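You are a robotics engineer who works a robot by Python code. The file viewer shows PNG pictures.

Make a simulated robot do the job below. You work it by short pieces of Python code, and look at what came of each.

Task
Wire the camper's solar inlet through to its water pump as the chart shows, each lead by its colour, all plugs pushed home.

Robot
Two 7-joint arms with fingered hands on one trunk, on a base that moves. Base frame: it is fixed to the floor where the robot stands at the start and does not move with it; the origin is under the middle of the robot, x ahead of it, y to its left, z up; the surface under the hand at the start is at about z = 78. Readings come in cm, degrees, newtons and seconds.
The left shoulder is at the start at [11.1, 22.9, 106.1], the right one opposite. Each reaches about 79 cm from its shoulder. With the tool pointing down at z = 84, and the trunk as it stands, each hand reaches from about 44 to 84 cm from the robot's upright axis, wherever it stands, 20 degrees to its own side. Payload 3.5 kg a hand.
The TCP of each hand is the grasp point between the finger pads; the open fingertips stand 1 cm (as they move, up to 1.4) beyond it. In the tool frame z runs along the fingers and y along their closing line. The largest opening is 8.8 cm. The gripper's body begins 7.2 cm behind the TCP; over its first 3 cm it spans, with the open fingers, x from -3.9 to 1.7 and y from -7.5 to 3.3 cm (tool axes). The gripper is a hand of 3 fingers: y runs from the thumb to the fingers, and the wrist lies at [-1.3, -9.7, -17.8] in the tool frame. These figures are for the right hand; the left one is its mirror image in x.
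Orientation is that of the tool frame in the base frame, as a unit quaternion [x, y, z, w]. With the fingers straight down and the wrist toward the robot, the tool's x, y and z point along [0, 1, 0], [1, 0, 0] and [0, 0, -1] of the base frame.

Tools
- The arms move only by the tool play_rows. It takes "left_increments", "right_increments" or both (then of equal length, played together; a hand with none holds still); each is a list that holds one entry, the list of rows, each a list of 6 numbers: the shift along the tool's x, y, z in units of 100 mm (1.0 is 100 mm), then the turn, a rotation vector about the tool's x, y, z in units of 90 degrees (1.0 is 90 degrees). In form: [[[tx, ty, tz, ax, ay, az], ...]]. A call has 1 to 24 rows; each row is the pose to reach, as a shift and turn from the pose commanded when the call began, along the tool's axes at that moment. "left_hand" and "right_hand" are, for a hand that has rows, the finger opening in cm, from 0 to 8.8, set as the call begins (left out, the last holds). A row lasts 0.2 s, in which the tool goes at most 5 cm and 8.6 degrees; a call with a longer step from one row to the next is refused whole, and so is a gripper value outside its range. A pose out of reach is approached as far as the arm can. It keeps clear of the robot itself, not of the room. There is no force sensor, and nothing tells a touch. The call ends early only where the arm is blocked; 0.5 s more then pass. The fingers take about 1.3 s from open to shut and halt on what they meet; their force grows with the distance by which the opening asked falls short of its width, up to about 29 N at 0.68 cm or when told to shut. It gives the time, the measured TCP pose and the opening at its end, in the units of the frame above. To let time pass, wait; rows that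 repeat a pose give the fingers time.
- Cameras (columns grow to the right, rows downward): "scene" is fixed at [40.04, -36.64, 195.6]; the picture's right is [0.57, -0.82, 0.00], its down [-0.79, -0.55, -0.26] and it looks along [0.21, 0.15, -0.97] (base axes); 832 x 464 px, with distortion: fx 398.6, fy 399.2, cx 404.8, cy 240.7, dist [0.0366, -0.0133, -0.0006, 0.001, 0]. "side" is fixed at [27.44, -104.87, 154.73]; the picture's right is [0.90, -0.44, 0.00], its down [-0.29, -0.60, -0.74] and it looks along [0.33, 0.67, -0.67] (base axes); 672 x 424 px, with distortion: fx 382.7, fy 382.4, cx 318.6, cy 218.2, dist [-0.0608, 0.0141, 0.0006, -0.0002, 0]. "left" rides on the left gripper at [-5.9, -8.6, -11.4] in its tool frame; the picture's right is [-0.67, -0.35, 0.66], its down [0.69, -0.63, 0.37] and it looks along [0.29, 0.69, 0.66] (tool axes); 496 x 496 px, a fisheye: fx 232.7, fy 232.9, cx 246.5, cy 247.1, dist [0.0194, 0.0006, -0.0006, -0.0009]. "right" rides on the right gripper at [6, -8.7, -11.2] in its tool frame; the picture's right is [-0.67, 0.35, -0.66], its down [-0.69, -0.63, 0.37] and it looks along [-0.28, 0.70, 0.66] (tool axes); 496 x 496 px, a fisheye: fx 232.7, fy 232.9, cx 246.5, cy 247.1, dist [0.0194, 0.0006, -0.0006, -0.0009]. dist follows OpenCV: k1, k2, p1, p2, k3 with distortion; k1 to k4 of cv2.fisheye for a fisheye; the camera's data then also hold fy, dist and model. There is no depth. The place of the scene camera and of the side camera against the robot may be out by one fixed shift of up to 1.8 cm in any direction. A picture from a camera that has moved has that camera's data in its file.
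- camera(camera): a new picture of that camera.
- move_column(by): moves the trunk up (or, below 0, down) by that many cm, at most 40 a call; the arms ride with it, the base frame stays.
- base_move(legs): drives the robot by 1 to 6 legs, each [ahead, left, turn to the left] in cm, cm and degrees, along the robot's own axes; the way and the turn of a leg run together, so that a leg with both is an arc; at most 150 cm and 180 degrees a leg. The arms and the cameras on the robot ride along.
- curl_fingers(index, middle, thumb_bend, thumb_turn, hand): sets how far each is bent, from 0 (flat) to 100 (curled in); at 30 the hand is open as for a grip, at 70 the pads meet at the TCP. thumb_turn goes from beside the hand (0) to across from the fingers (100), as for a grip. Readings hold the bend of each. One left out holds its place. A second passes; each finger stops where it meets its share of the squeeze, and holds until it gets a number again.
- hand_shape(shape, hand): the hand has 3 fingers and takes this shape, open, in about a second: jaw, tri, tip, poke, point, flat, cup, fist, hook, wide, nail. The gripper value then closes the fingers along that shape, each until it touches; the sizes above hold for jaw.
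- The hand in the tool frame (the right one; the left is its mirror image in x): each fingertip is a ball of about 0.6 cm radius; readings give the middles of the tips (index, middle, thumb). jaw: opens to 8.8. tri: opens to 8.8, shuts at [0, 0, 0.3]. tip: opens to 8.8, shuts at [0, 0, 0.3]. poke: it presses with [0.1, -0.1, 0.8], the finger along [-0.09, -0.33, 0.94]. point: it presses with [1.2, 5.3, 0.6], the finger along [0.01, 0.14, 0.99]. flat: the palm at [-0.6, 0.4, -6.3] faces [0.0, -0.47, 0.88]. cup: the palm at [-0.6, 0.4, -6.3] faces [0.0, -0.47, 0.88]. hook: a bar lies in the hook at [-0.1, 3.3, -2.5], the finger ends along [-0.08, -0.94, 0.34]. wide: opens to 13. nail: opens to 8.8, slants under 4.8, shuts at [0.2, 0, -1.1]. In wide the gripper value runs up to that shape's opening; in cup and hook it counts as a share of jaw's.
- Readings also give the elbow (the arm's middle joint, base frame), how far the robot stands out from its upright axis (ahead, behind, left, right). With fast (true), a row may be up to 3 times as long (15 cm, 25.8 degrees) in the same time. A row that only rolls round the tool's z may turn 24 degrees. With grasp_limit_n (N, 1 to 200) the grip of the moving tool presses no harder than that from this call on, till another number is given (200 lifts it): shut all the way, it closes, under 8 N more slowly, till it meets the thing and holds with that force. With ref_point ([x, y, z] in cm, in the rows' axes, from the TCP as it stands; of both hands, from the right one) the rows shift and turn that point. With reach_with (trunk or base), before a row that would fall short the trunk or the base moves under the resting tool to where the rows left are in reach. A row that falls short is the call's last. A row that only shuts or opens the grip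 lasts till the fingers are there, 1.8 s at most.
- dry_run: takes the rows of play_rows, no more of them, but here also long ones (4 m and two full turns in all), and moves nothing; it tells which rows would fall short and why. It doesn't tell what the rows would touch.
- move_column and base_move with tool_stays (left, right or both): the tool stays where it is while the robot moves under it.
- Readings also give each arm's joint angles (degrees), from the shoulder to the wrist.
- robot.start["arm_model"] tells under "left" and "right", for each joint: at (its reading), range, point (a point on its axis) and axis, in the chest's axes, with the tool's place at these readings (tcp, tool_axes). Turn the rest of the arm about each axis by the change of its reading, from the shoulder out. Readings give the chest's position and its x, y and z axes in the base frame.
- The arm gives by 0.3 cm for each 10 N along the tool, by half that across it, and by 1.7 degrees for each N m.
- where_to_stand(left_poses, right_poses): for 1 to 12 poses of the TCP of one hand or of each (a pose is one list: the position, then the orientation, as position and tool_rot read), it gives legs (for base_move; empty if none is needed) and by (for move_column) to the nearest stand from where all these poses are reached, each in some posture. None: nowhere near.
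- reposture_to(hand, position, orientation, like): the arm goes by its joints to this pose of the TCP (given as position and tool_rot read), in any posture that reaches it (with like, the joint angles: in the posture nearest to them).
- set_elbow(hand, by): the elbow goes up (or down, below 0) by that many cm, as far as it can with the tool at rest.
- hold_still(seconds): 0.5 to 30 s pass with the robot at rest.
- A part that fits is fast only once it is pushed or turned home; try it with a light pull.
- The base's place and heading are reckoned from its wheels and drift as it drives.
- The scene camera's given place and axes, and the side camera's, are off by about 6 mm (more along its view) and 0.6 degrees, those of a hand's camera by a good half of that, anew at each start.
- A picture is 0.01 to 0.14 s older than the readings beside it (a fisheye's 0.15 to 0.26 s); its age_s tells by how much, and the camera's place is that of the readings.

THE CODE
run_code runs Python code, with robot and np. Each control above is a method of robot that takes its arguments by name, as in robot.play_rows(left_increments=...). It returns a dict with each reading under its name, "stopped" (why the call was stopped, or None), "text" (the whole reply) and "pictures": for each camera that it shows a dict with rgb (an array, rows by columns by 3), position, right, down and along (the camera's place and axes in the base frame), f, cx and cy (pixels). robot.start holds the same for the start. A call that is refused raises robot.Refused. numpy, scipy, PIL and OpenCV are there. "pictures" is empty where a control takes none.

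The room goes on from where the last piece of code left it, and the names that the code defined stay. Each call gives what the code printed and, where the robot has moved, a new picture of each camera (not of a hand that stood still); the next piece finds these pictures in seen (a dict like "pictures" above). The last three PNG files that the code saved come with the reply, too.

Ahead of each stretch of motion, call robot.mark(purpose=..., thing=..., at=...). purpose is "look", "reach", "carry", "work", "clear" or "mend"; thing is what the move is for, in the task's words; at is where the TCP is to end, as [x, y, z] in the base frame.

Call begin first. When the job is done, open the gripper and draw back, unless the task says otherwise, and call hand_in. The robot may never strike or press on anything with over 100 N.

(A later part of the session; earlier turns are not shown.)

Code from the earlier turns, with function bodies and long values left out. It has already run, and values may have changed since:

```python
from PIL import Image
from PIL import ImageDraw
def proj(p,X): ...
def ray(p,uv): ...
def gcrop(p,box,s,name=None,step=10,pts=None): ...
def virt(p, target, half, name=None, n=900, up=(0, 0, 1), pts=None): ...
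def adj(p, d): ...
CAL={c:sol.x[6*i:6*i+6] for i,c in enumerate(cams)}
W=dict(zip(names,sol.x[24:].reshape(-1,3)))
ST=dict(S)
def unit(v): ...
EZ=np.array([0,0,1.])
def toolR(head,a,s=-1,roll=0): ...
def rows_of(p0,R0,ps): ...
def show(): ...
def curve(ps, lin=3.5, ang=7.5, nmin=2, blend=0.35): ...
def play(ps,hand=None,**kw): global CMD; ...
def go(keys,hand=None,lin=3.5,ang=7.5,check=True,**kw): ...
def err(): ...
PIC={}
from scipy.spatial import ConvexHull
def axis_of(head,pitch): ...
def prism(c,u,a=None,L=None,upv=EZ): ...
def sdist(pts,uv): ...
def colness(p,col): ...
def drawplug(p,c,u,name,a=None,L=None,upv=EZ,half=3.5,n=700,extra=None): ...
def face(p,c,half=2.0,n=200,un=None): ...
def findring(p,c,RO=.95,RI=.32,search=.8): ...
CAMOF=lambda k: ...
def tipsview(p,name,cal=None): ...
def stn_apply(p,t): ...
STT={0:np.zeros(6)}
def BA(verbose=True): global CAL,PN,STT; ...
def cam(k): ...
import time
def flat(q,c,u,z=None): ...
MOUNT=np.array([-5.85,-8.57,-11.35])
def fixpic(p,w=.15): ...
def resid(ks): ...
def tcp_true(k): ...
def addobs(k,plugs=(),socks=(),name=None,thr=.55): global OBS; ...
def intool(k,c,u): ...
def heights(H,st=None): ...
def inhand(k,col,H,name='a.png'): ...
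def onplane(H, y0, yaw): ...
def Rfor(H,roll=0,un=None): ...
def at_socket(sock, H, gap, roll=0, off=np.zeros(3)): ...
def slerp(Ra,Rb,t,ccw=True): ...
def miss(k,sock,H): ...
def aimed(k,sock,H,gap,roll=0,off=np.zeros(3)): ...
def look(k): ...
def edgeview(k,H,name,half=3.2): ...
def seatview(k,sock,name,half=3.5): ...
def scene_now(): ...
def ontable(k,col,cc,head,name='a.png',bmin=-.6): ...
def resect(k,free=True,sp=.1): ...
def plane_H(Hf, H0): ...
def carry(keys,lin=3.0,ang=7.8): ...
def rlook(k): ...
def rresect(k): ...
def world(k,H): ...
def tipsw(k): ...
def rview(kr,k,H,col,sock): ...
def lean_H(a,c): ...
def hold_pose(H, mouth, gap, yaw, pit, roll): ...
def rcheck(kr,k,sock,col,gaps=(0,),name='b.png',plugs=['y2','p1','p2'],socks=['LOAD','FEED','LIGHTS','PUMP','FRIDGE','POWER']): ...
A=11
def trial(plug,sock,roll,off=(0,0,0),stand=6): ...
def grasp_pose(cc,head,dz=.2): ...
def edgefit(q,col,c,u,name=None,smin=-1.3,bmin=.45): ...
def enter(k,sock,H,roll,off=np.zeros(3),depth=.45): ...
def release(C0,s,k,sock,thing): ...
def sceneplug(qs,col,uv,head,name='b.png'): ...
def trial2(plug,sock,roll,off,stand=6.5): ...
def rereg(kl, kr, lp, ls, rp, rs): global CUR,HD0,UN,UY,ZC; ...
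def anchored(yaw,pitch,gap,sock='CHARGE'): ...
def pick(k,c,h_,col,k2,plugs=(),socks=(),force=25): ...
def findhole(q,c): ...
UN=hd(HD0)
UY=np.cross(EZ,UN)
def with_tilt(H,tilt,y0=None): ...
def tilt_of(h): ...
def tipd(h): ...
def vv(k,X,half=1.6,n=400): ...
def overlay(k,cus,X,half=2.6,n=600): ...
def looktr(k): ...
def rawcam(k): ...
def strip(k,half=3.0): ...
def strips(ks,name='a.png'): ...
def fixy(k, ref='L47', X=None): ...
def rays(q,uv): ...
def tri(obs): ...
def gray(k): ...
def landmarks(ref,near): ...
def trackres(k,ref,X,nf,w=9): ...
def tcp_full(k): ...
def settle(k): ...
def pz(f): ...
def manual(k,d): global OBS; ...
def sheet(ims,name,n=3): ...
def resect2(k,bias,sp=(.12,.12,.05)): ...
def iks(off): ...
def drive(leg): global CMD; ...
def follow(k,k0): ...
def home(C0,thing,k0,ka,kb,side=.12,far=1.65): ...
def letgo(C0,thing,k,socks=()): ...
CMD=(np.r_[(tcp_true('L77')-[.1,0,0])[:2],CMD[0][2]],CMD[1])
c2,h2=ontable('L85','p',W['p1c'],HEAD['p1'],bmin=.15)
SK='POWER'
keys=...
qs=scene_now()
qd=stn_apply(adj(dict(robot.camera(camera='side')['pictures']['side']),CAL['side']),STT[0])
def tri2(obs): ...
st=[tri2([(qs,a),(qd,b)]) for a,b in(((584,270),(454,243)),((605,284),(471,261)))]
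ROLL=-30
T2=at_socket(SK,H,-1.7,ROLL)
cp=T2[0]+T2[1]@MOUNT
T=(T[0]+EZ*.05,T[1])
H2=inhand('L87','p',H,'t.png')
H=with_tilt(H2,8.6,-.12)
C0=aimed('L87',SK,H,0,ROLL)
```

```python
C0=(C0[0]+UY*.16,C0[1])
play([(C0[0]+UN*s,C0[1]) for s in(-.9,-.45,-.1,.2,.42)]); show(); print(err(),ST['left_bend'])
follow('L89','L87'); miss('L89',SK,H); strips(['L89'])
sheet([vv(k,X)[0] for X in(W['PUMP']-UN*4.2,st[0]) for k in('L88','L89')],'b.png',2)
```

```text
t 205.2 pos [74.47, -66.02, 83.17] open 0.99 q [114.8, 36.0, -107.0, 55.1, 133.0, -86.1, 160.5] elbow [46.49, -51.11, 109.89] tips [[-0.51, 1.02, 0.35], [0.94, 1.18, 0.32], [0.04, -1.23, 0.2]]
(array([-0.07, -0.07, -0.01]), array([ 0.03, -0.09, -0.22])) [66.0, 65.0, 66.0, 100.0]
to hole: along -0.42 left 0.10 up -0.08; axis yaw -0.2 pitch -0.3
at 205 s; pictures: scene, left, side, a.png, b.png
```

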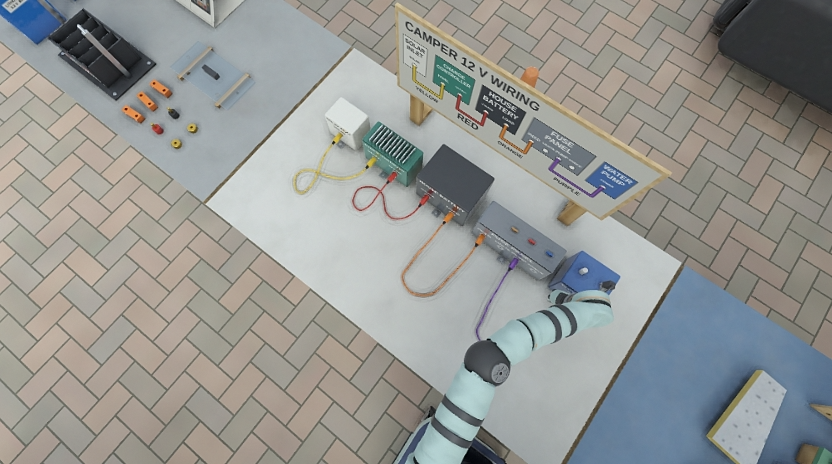

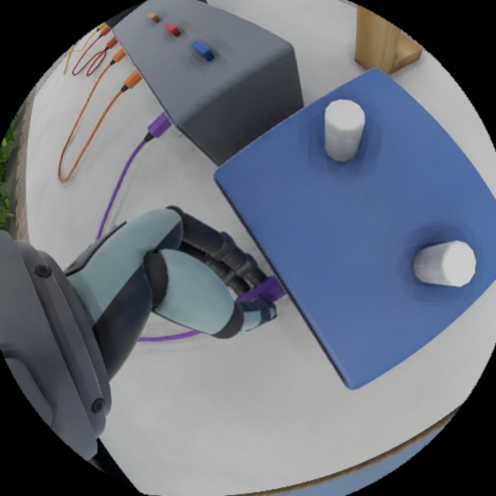

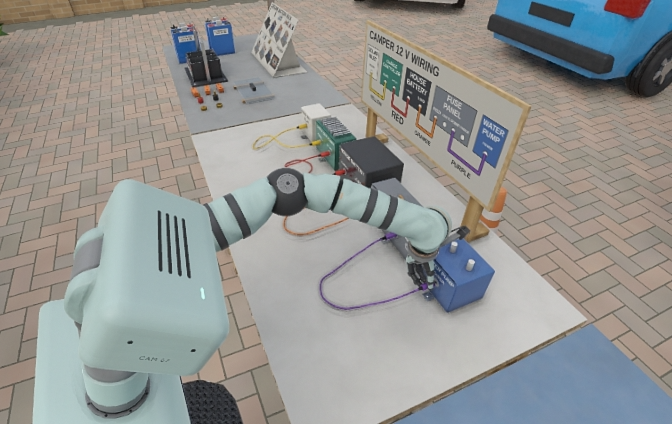

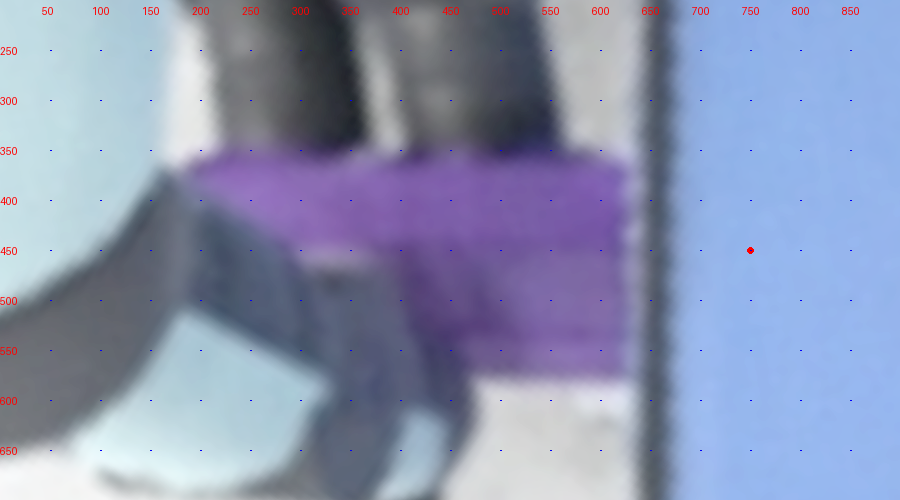

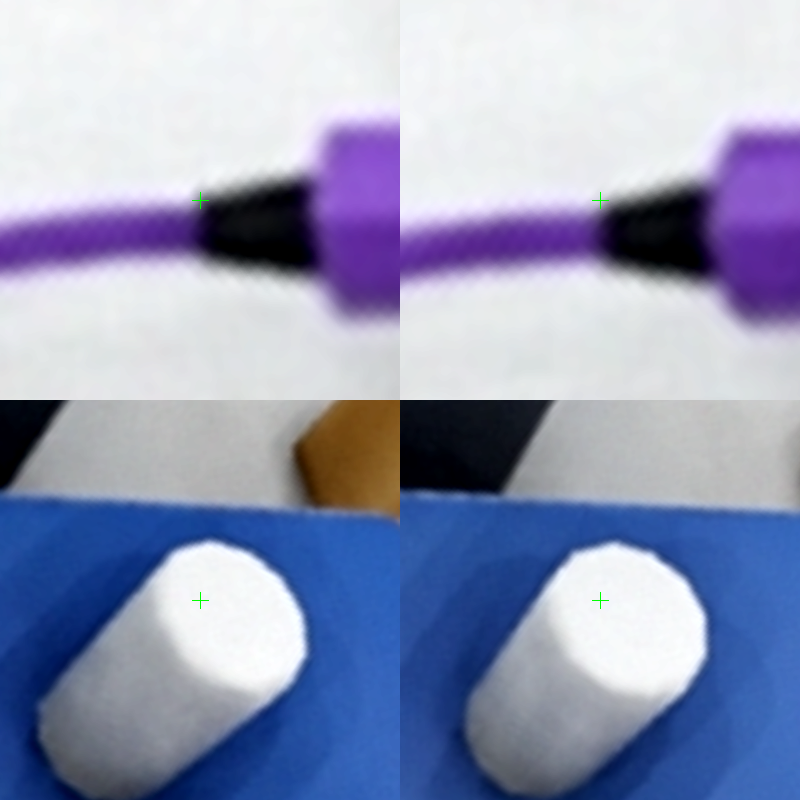

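```python
home(C0,'purple plug in POWER','L87','L90','L91',side=.02,far=1.6)
sheet([vv(k,st[0])[0] for k in('L89','L90','L91') if k in PIC],'b.png',3)
```

```text
t 206.9 pos [75.4, -66.0, 83.26] open 0.92 q [113.6, 33.3, -106.0, 48.8, 134.2, -88.0, 157.8] elbow [46.25, -52.08, 109.28] tips [[-0.51, 1.02, 0.35], [1.02, 1.22, 0.32], [0.2, -1.09, 0.22]]
(array([-0.32,  0.03,  0.08]), array([-0.08, -0.01, -0.37])) [66.0, 65.0, 66.0, 100.0]
to hole: along -1.35 left 0.03 up -0.18; axis yaw -0.3 pitch -0.3
t 208.1 pos [75.06, -66.07, 83.25] open 0.91 q [114.5, 35.4, -106.6, 53.6, 132.9, -86.4, 160.3] elbow [46.54, -51.41, 109.95] tips [[-0.65, 0.92, 0.31], [0.99, 1.12, 0.28], [-0.06, -1.28, 0.26]]
(array([ 0.19, -0.11,  0.07]), array([-0.12, -0.48,  0.11])) [67.0, 66.0, 65.0, 100.0]
to hole: along -1.01 left 0.10 up -0.17; axis yaw 0.2 pitch 0.0
at 208 s; pictures: scene, left, side, a.png, b.png
```

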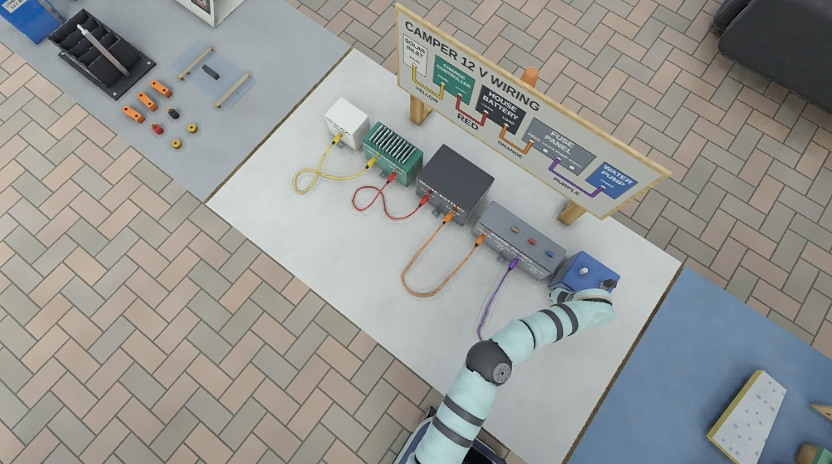

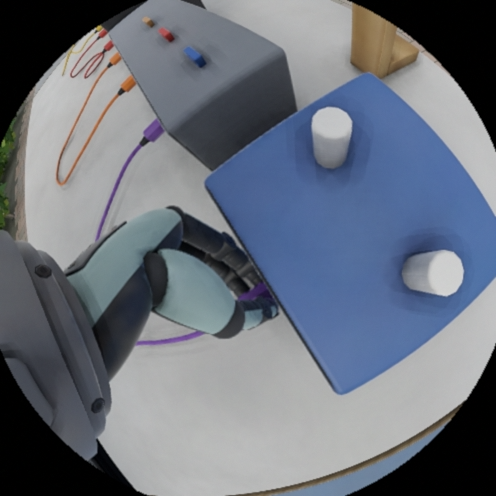

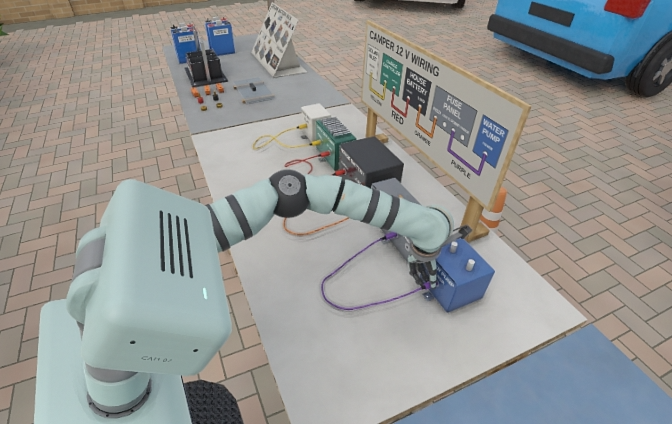

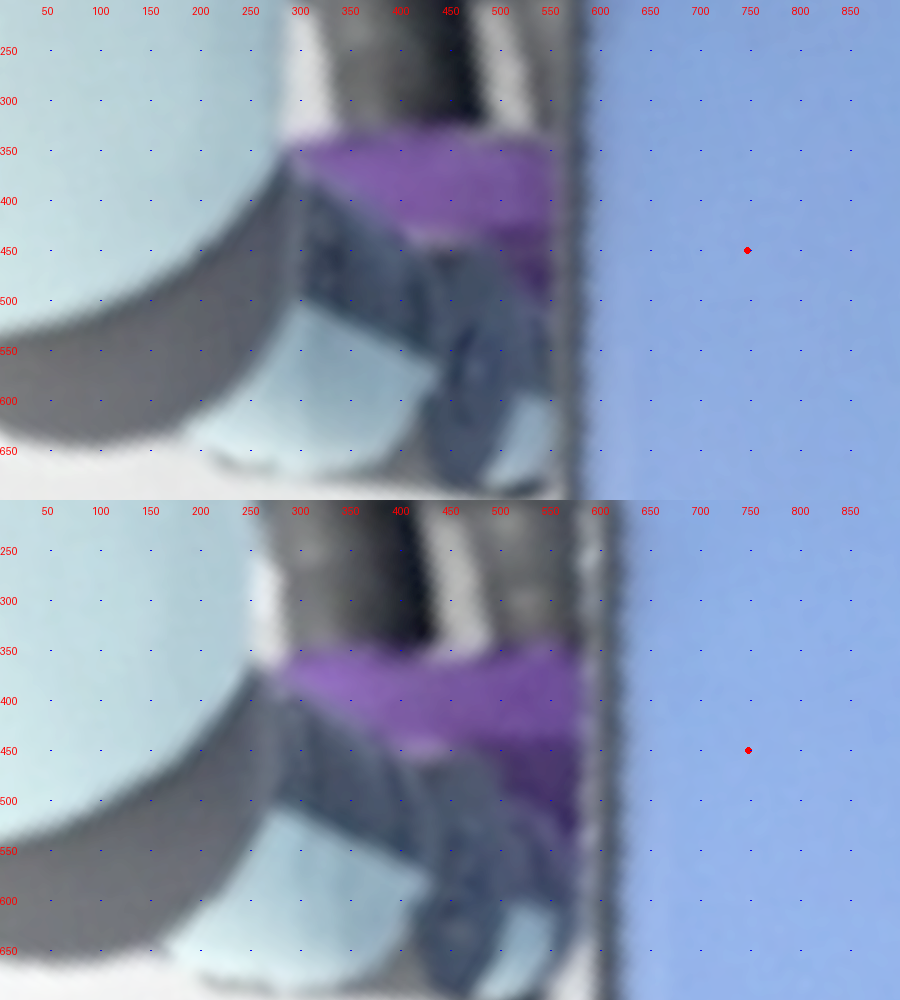

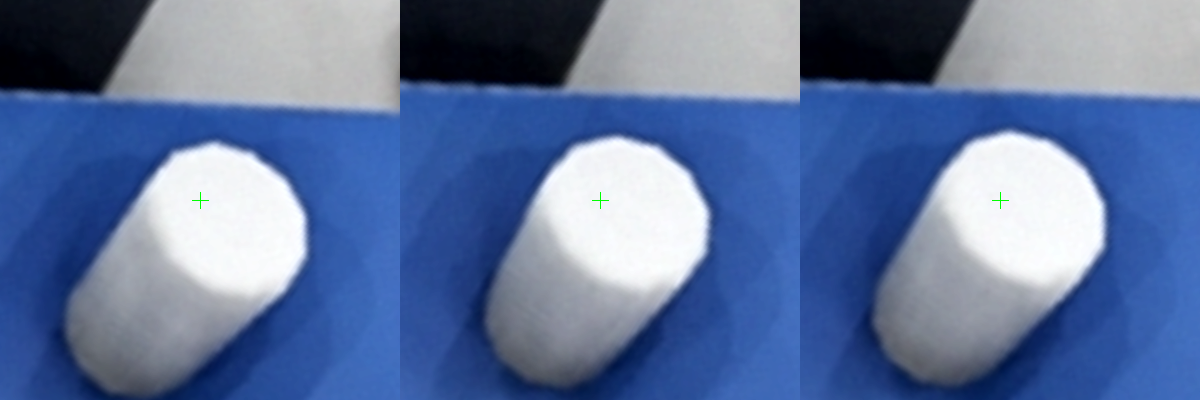

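```python
letgo(C0,'purple plug in POWER','L92',[])
addobs('L92',[],['FRIDGE'],'b.png',thr=.4); resect('L92',free=False)
sheet([seatview('L92','POWER',None),seatview('L92','PUMP',None)],'a.png',2)
```

```text
t 210.5 pos [67.54, -63.33, 87.12] open 2.96 q [124.4, 52.1, -110.9, 85.0, 130.1, -83.1, 172.6] elbow [42.76, -44.36, 116.16] tips [[-0.51, 2.08, 0.33], [0.9, 2.25, 0.26], [0.04, -2.19, 0.27]]
(array([0.11, 0.05, 0.09]), array([-0.12, -0.45,  0.22]))
L92 FRIDGE 0.2 [4.5  1.01]
at 210 s; pictures: scene, left, side, b.png, a.png
```

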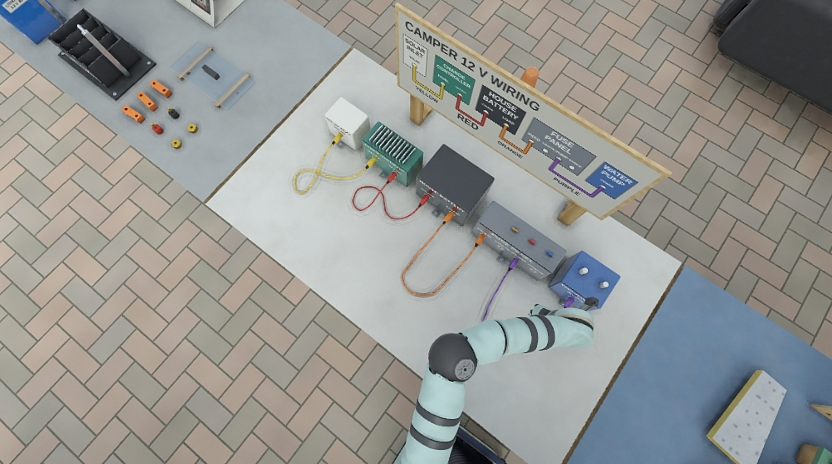

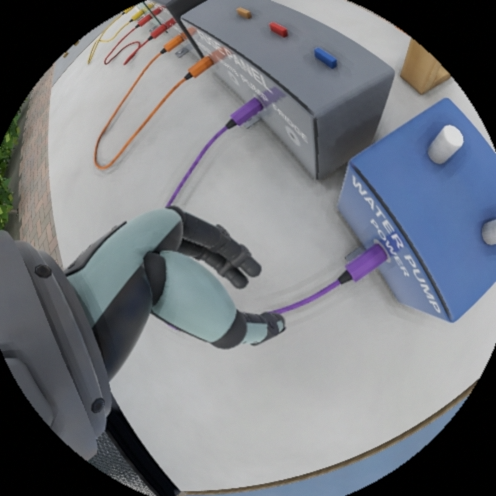

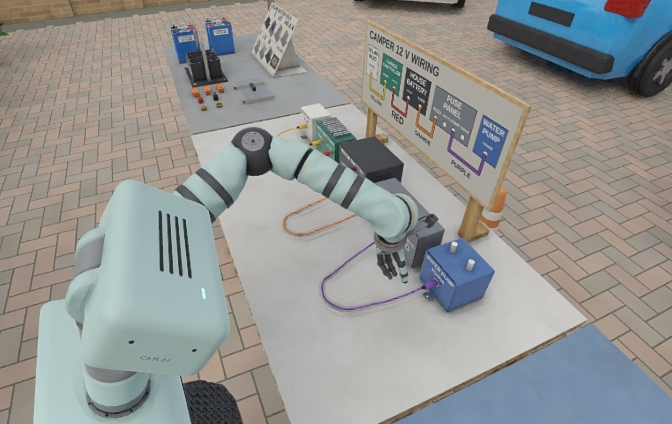

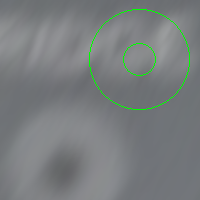

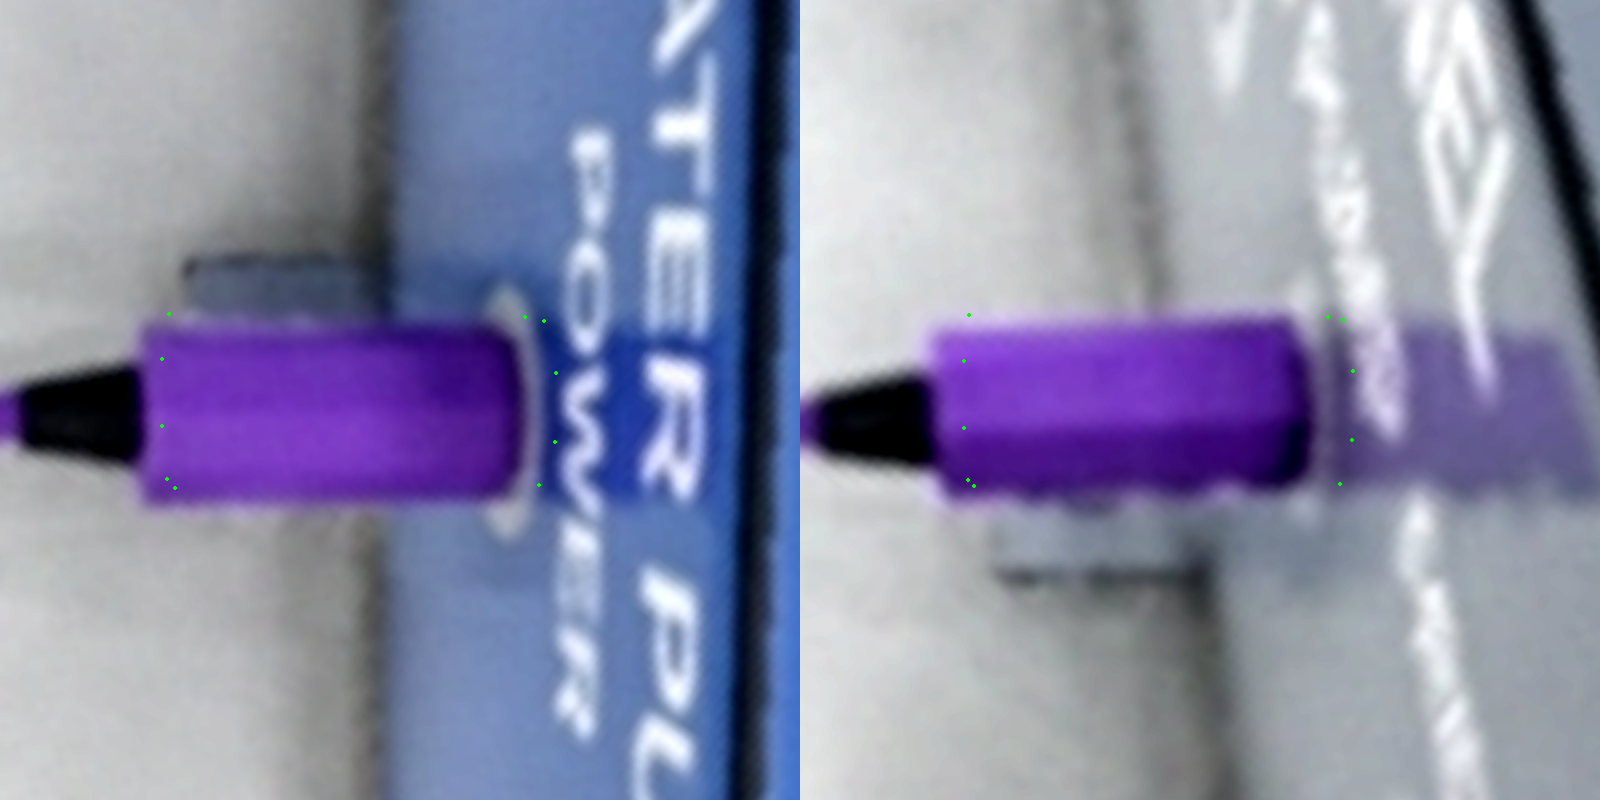

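```python
end=(np.array([54,-58,99.]),toolR(-40,A,roll=-15))
robot.mark(purpose='clear',thing='the finished wiring',at=[float(v) for v in end[0]])
go([(np.array([62,-61,93.]),toolR(-18,A,roll=-25)),end],hand=8.8,lin=3.5,ang=7); show(); print(err())
qs=scene_now(); gcrop(qs,(280,0,690,400),3.6,step=1000).save('a.png')
ims=[]
for n in('SOLAR','PANEL','BATT','CHARGE','LOAD','FEED','PUMP','POWER'):
    vq=virt(qs,W[n]-UN*1.5,4,n=400,up=-np.cross(W[n]-qs['position'],UN)); I=Image.fromarray(vq['rgb']); d=ImageDraw.Draw(I); v=proj(vq,prism(W[n]-UN*1.65,UN,.72)); h=ConvexHull(v).vertices
    d.line([tuple(v[i]) for i in list(h)+[h[0]]],fill=(0,255,0)); d.text((5,5),n,fill=(255,0,0)); ims.append(I)
sheet(ims,'b.png',4)
time.sleep(.3); look('L93'); Image.fromarray(PIC['L93']['rgb']).resize((1240,1240),Image.LANCZOS).save('c.png')
```

```text
t 212.4 pos [53.85, -57.9, 98.9] open 8.2 q [143.1, 79.4, -106.6, 123.3, 125.7, -98.0, 153.3] elbow [32.14, -34.14, 121.67] tips [[-0.47, 4.56, 0.29], [0.91, 5.08, 0.23], [-0.06, -5.04, 0.05]]
(array([-0.15,  0.1 , -0.1 ]), array([ 0.05, -0.42, -0.09]))
at 215 s; pictures: scene, left, side, a.png, b.png, c.png
```

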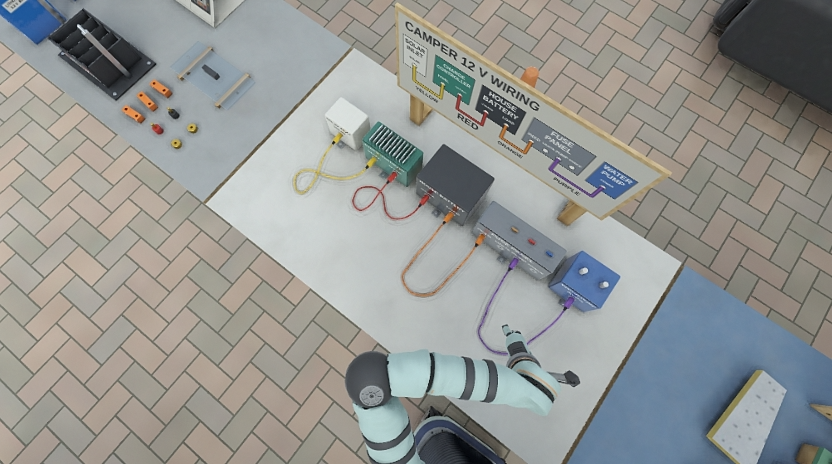

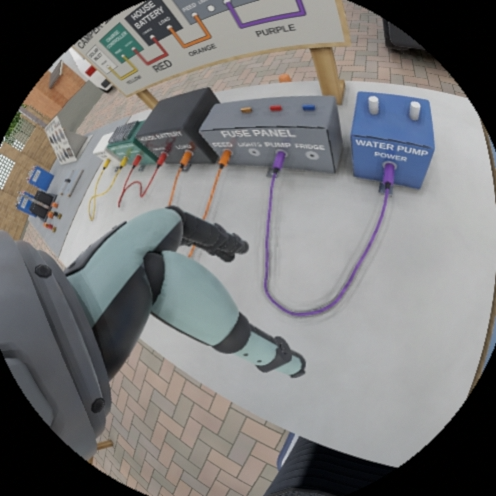

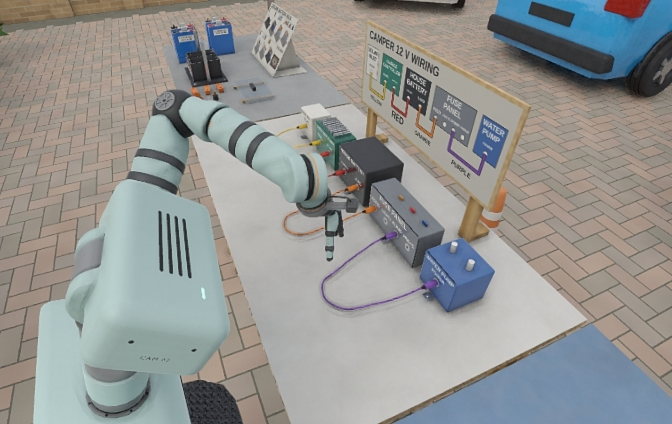

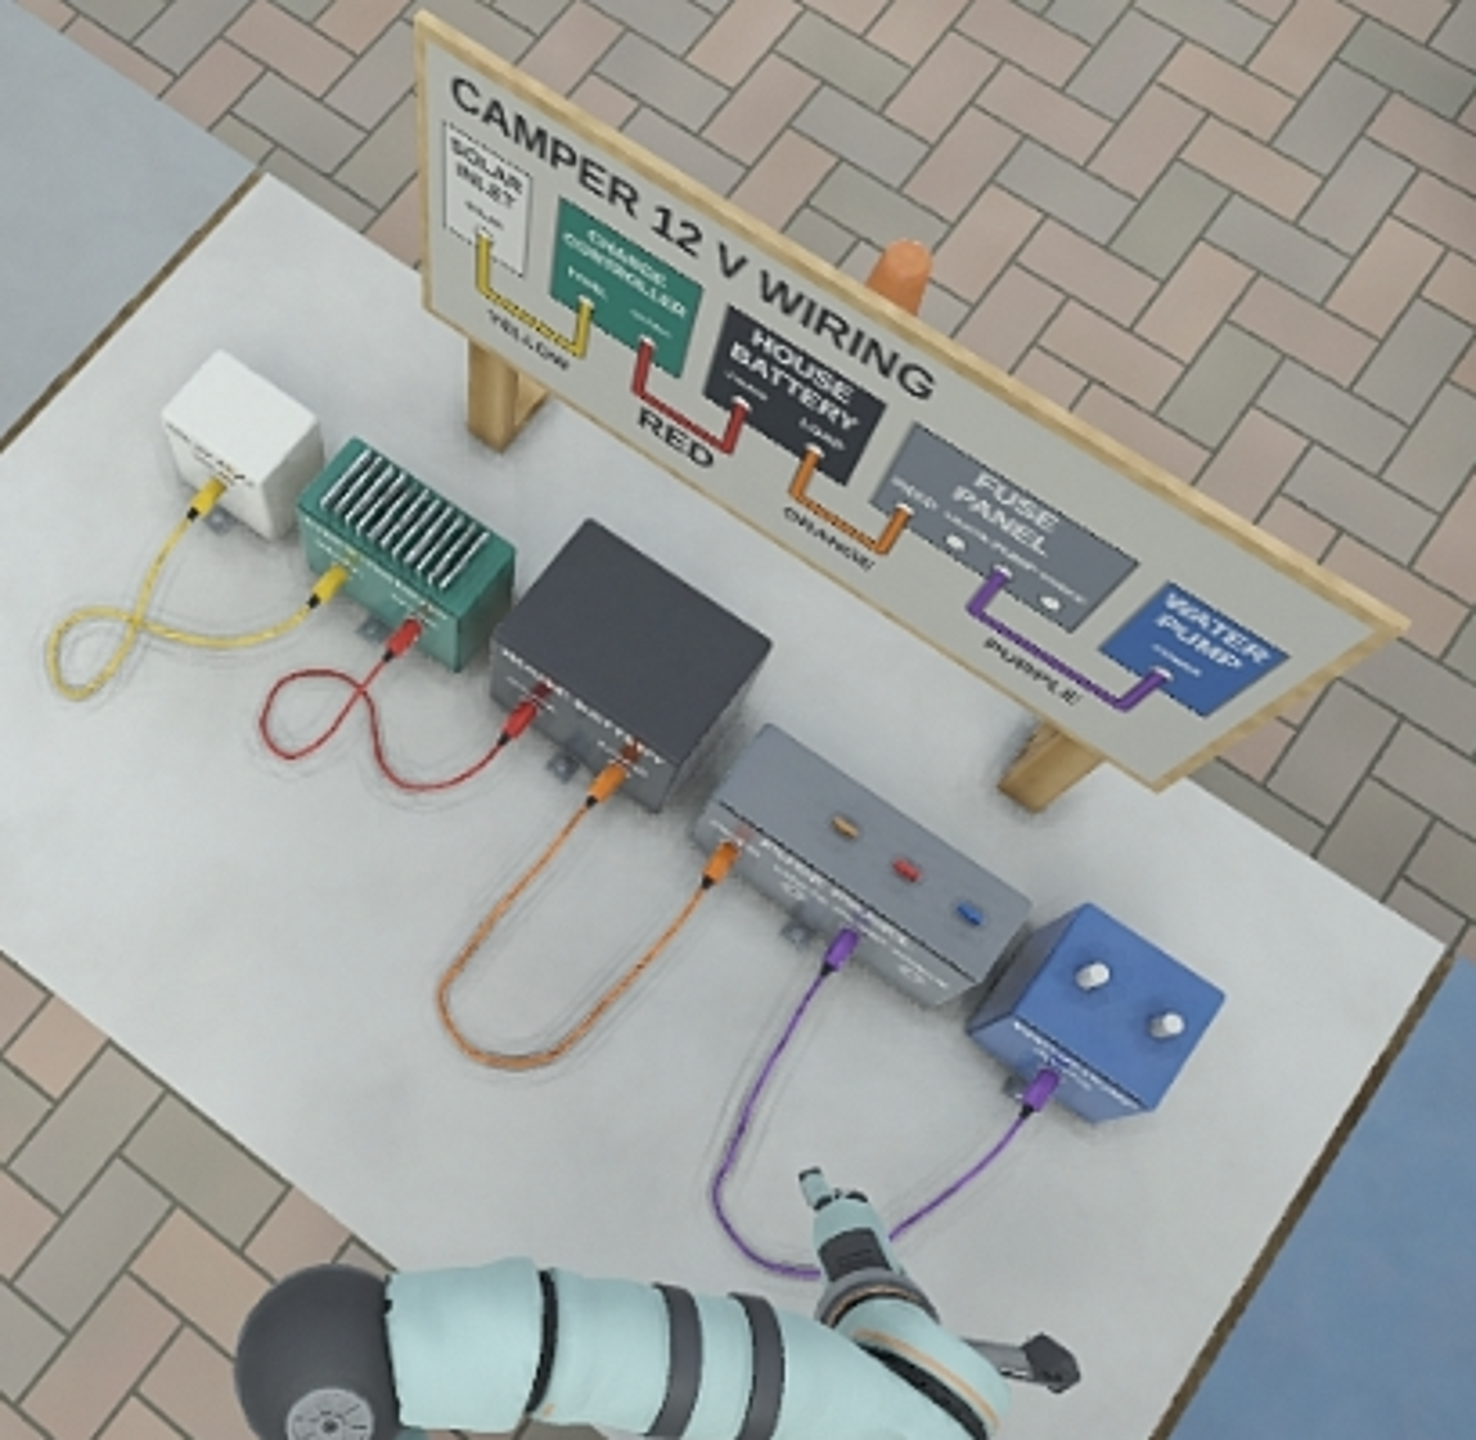

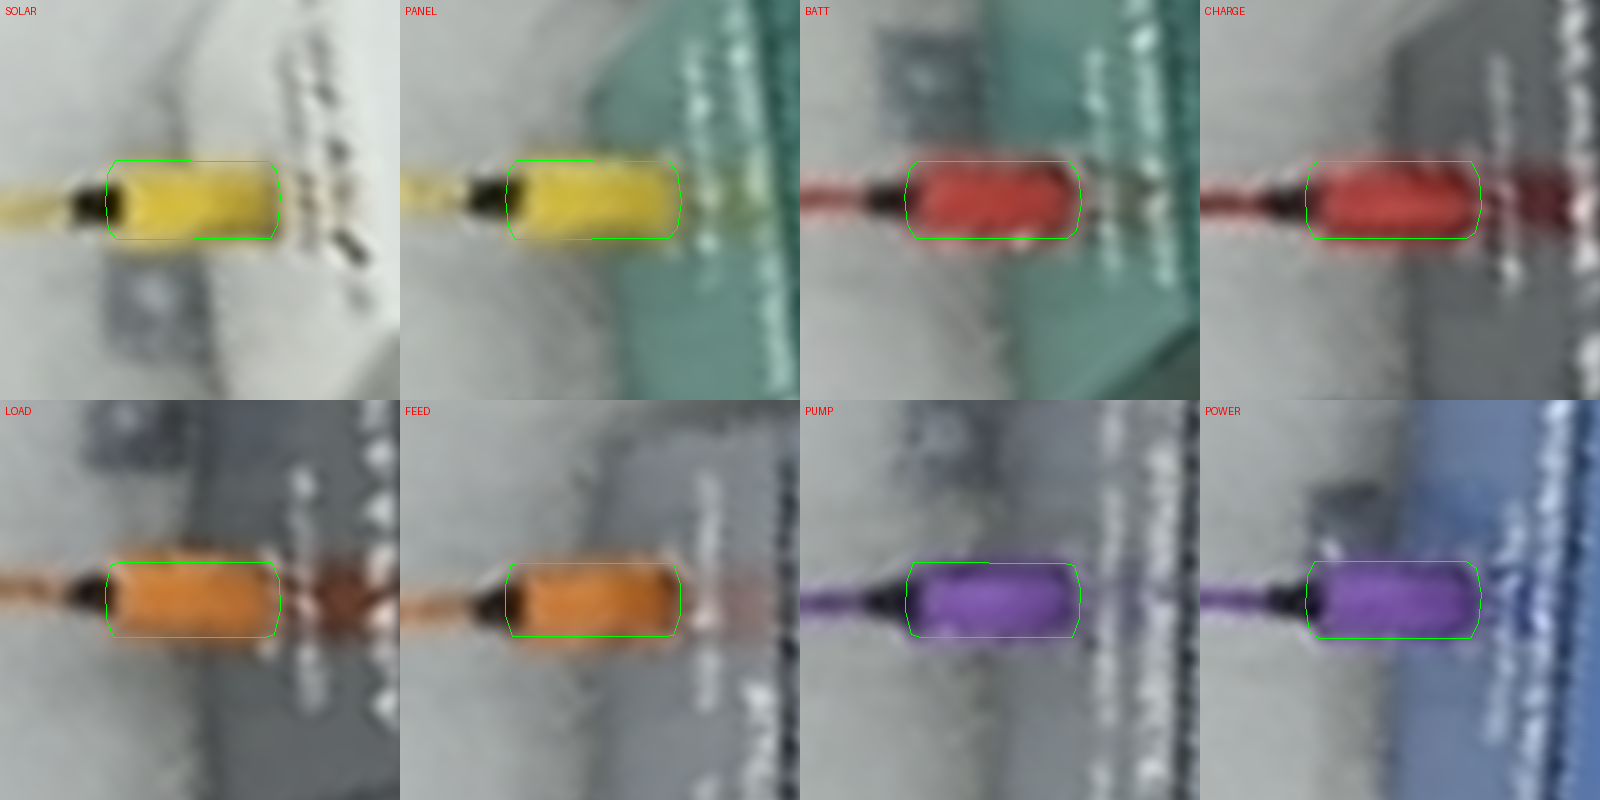

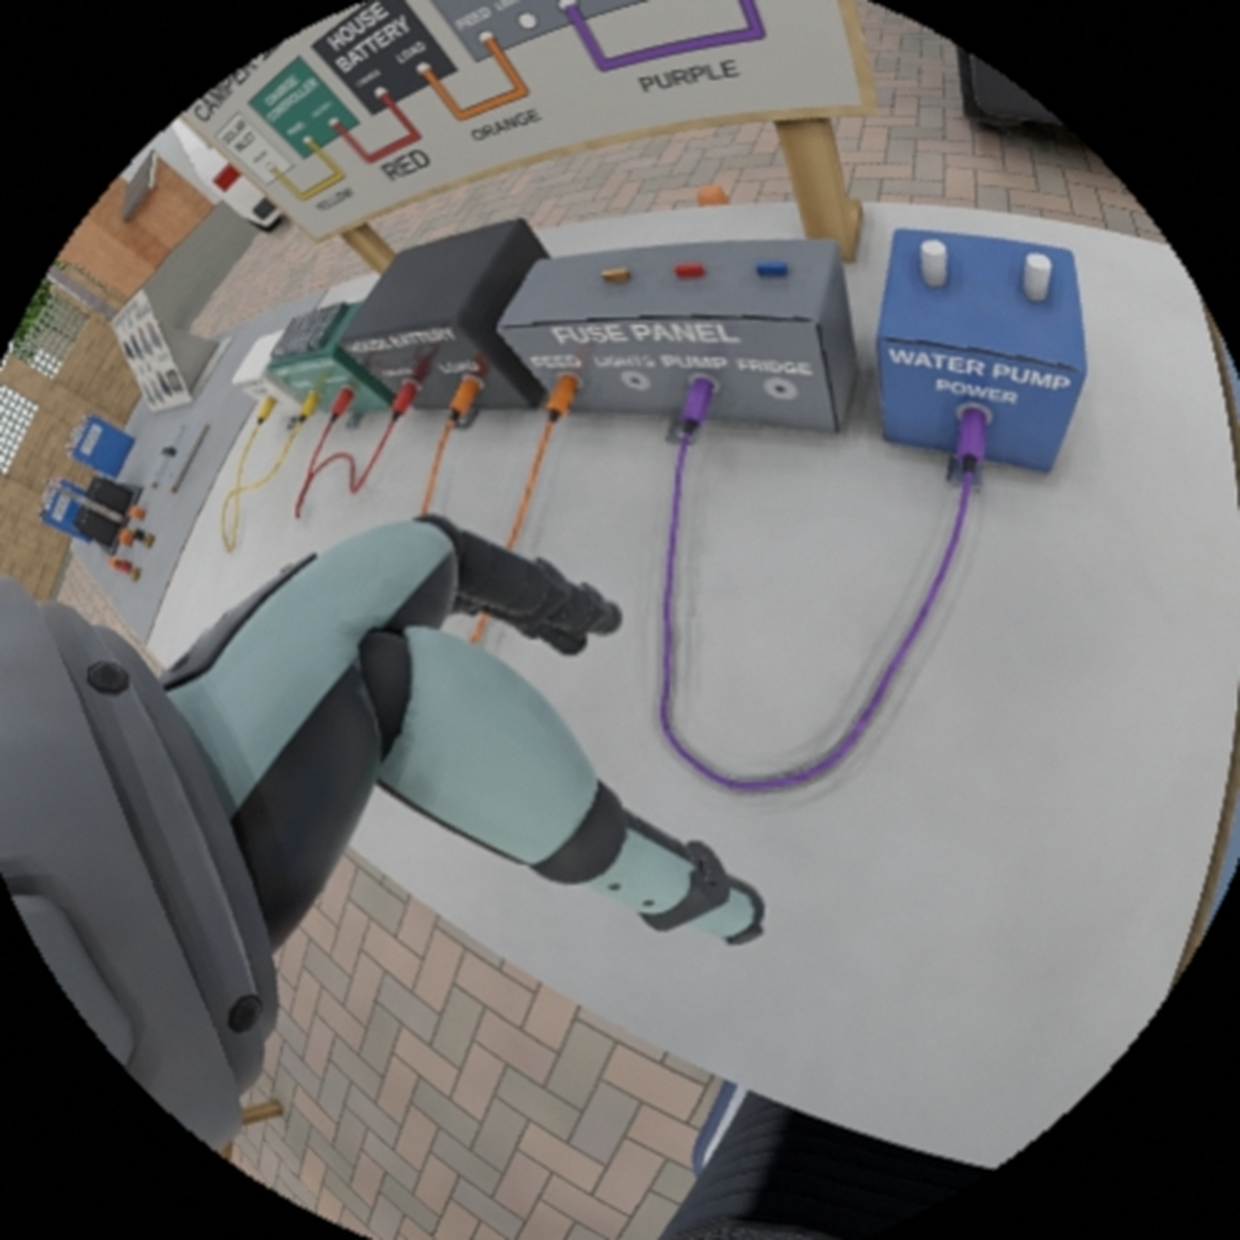

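Request:
hand_in()

```text
Handed in.
```

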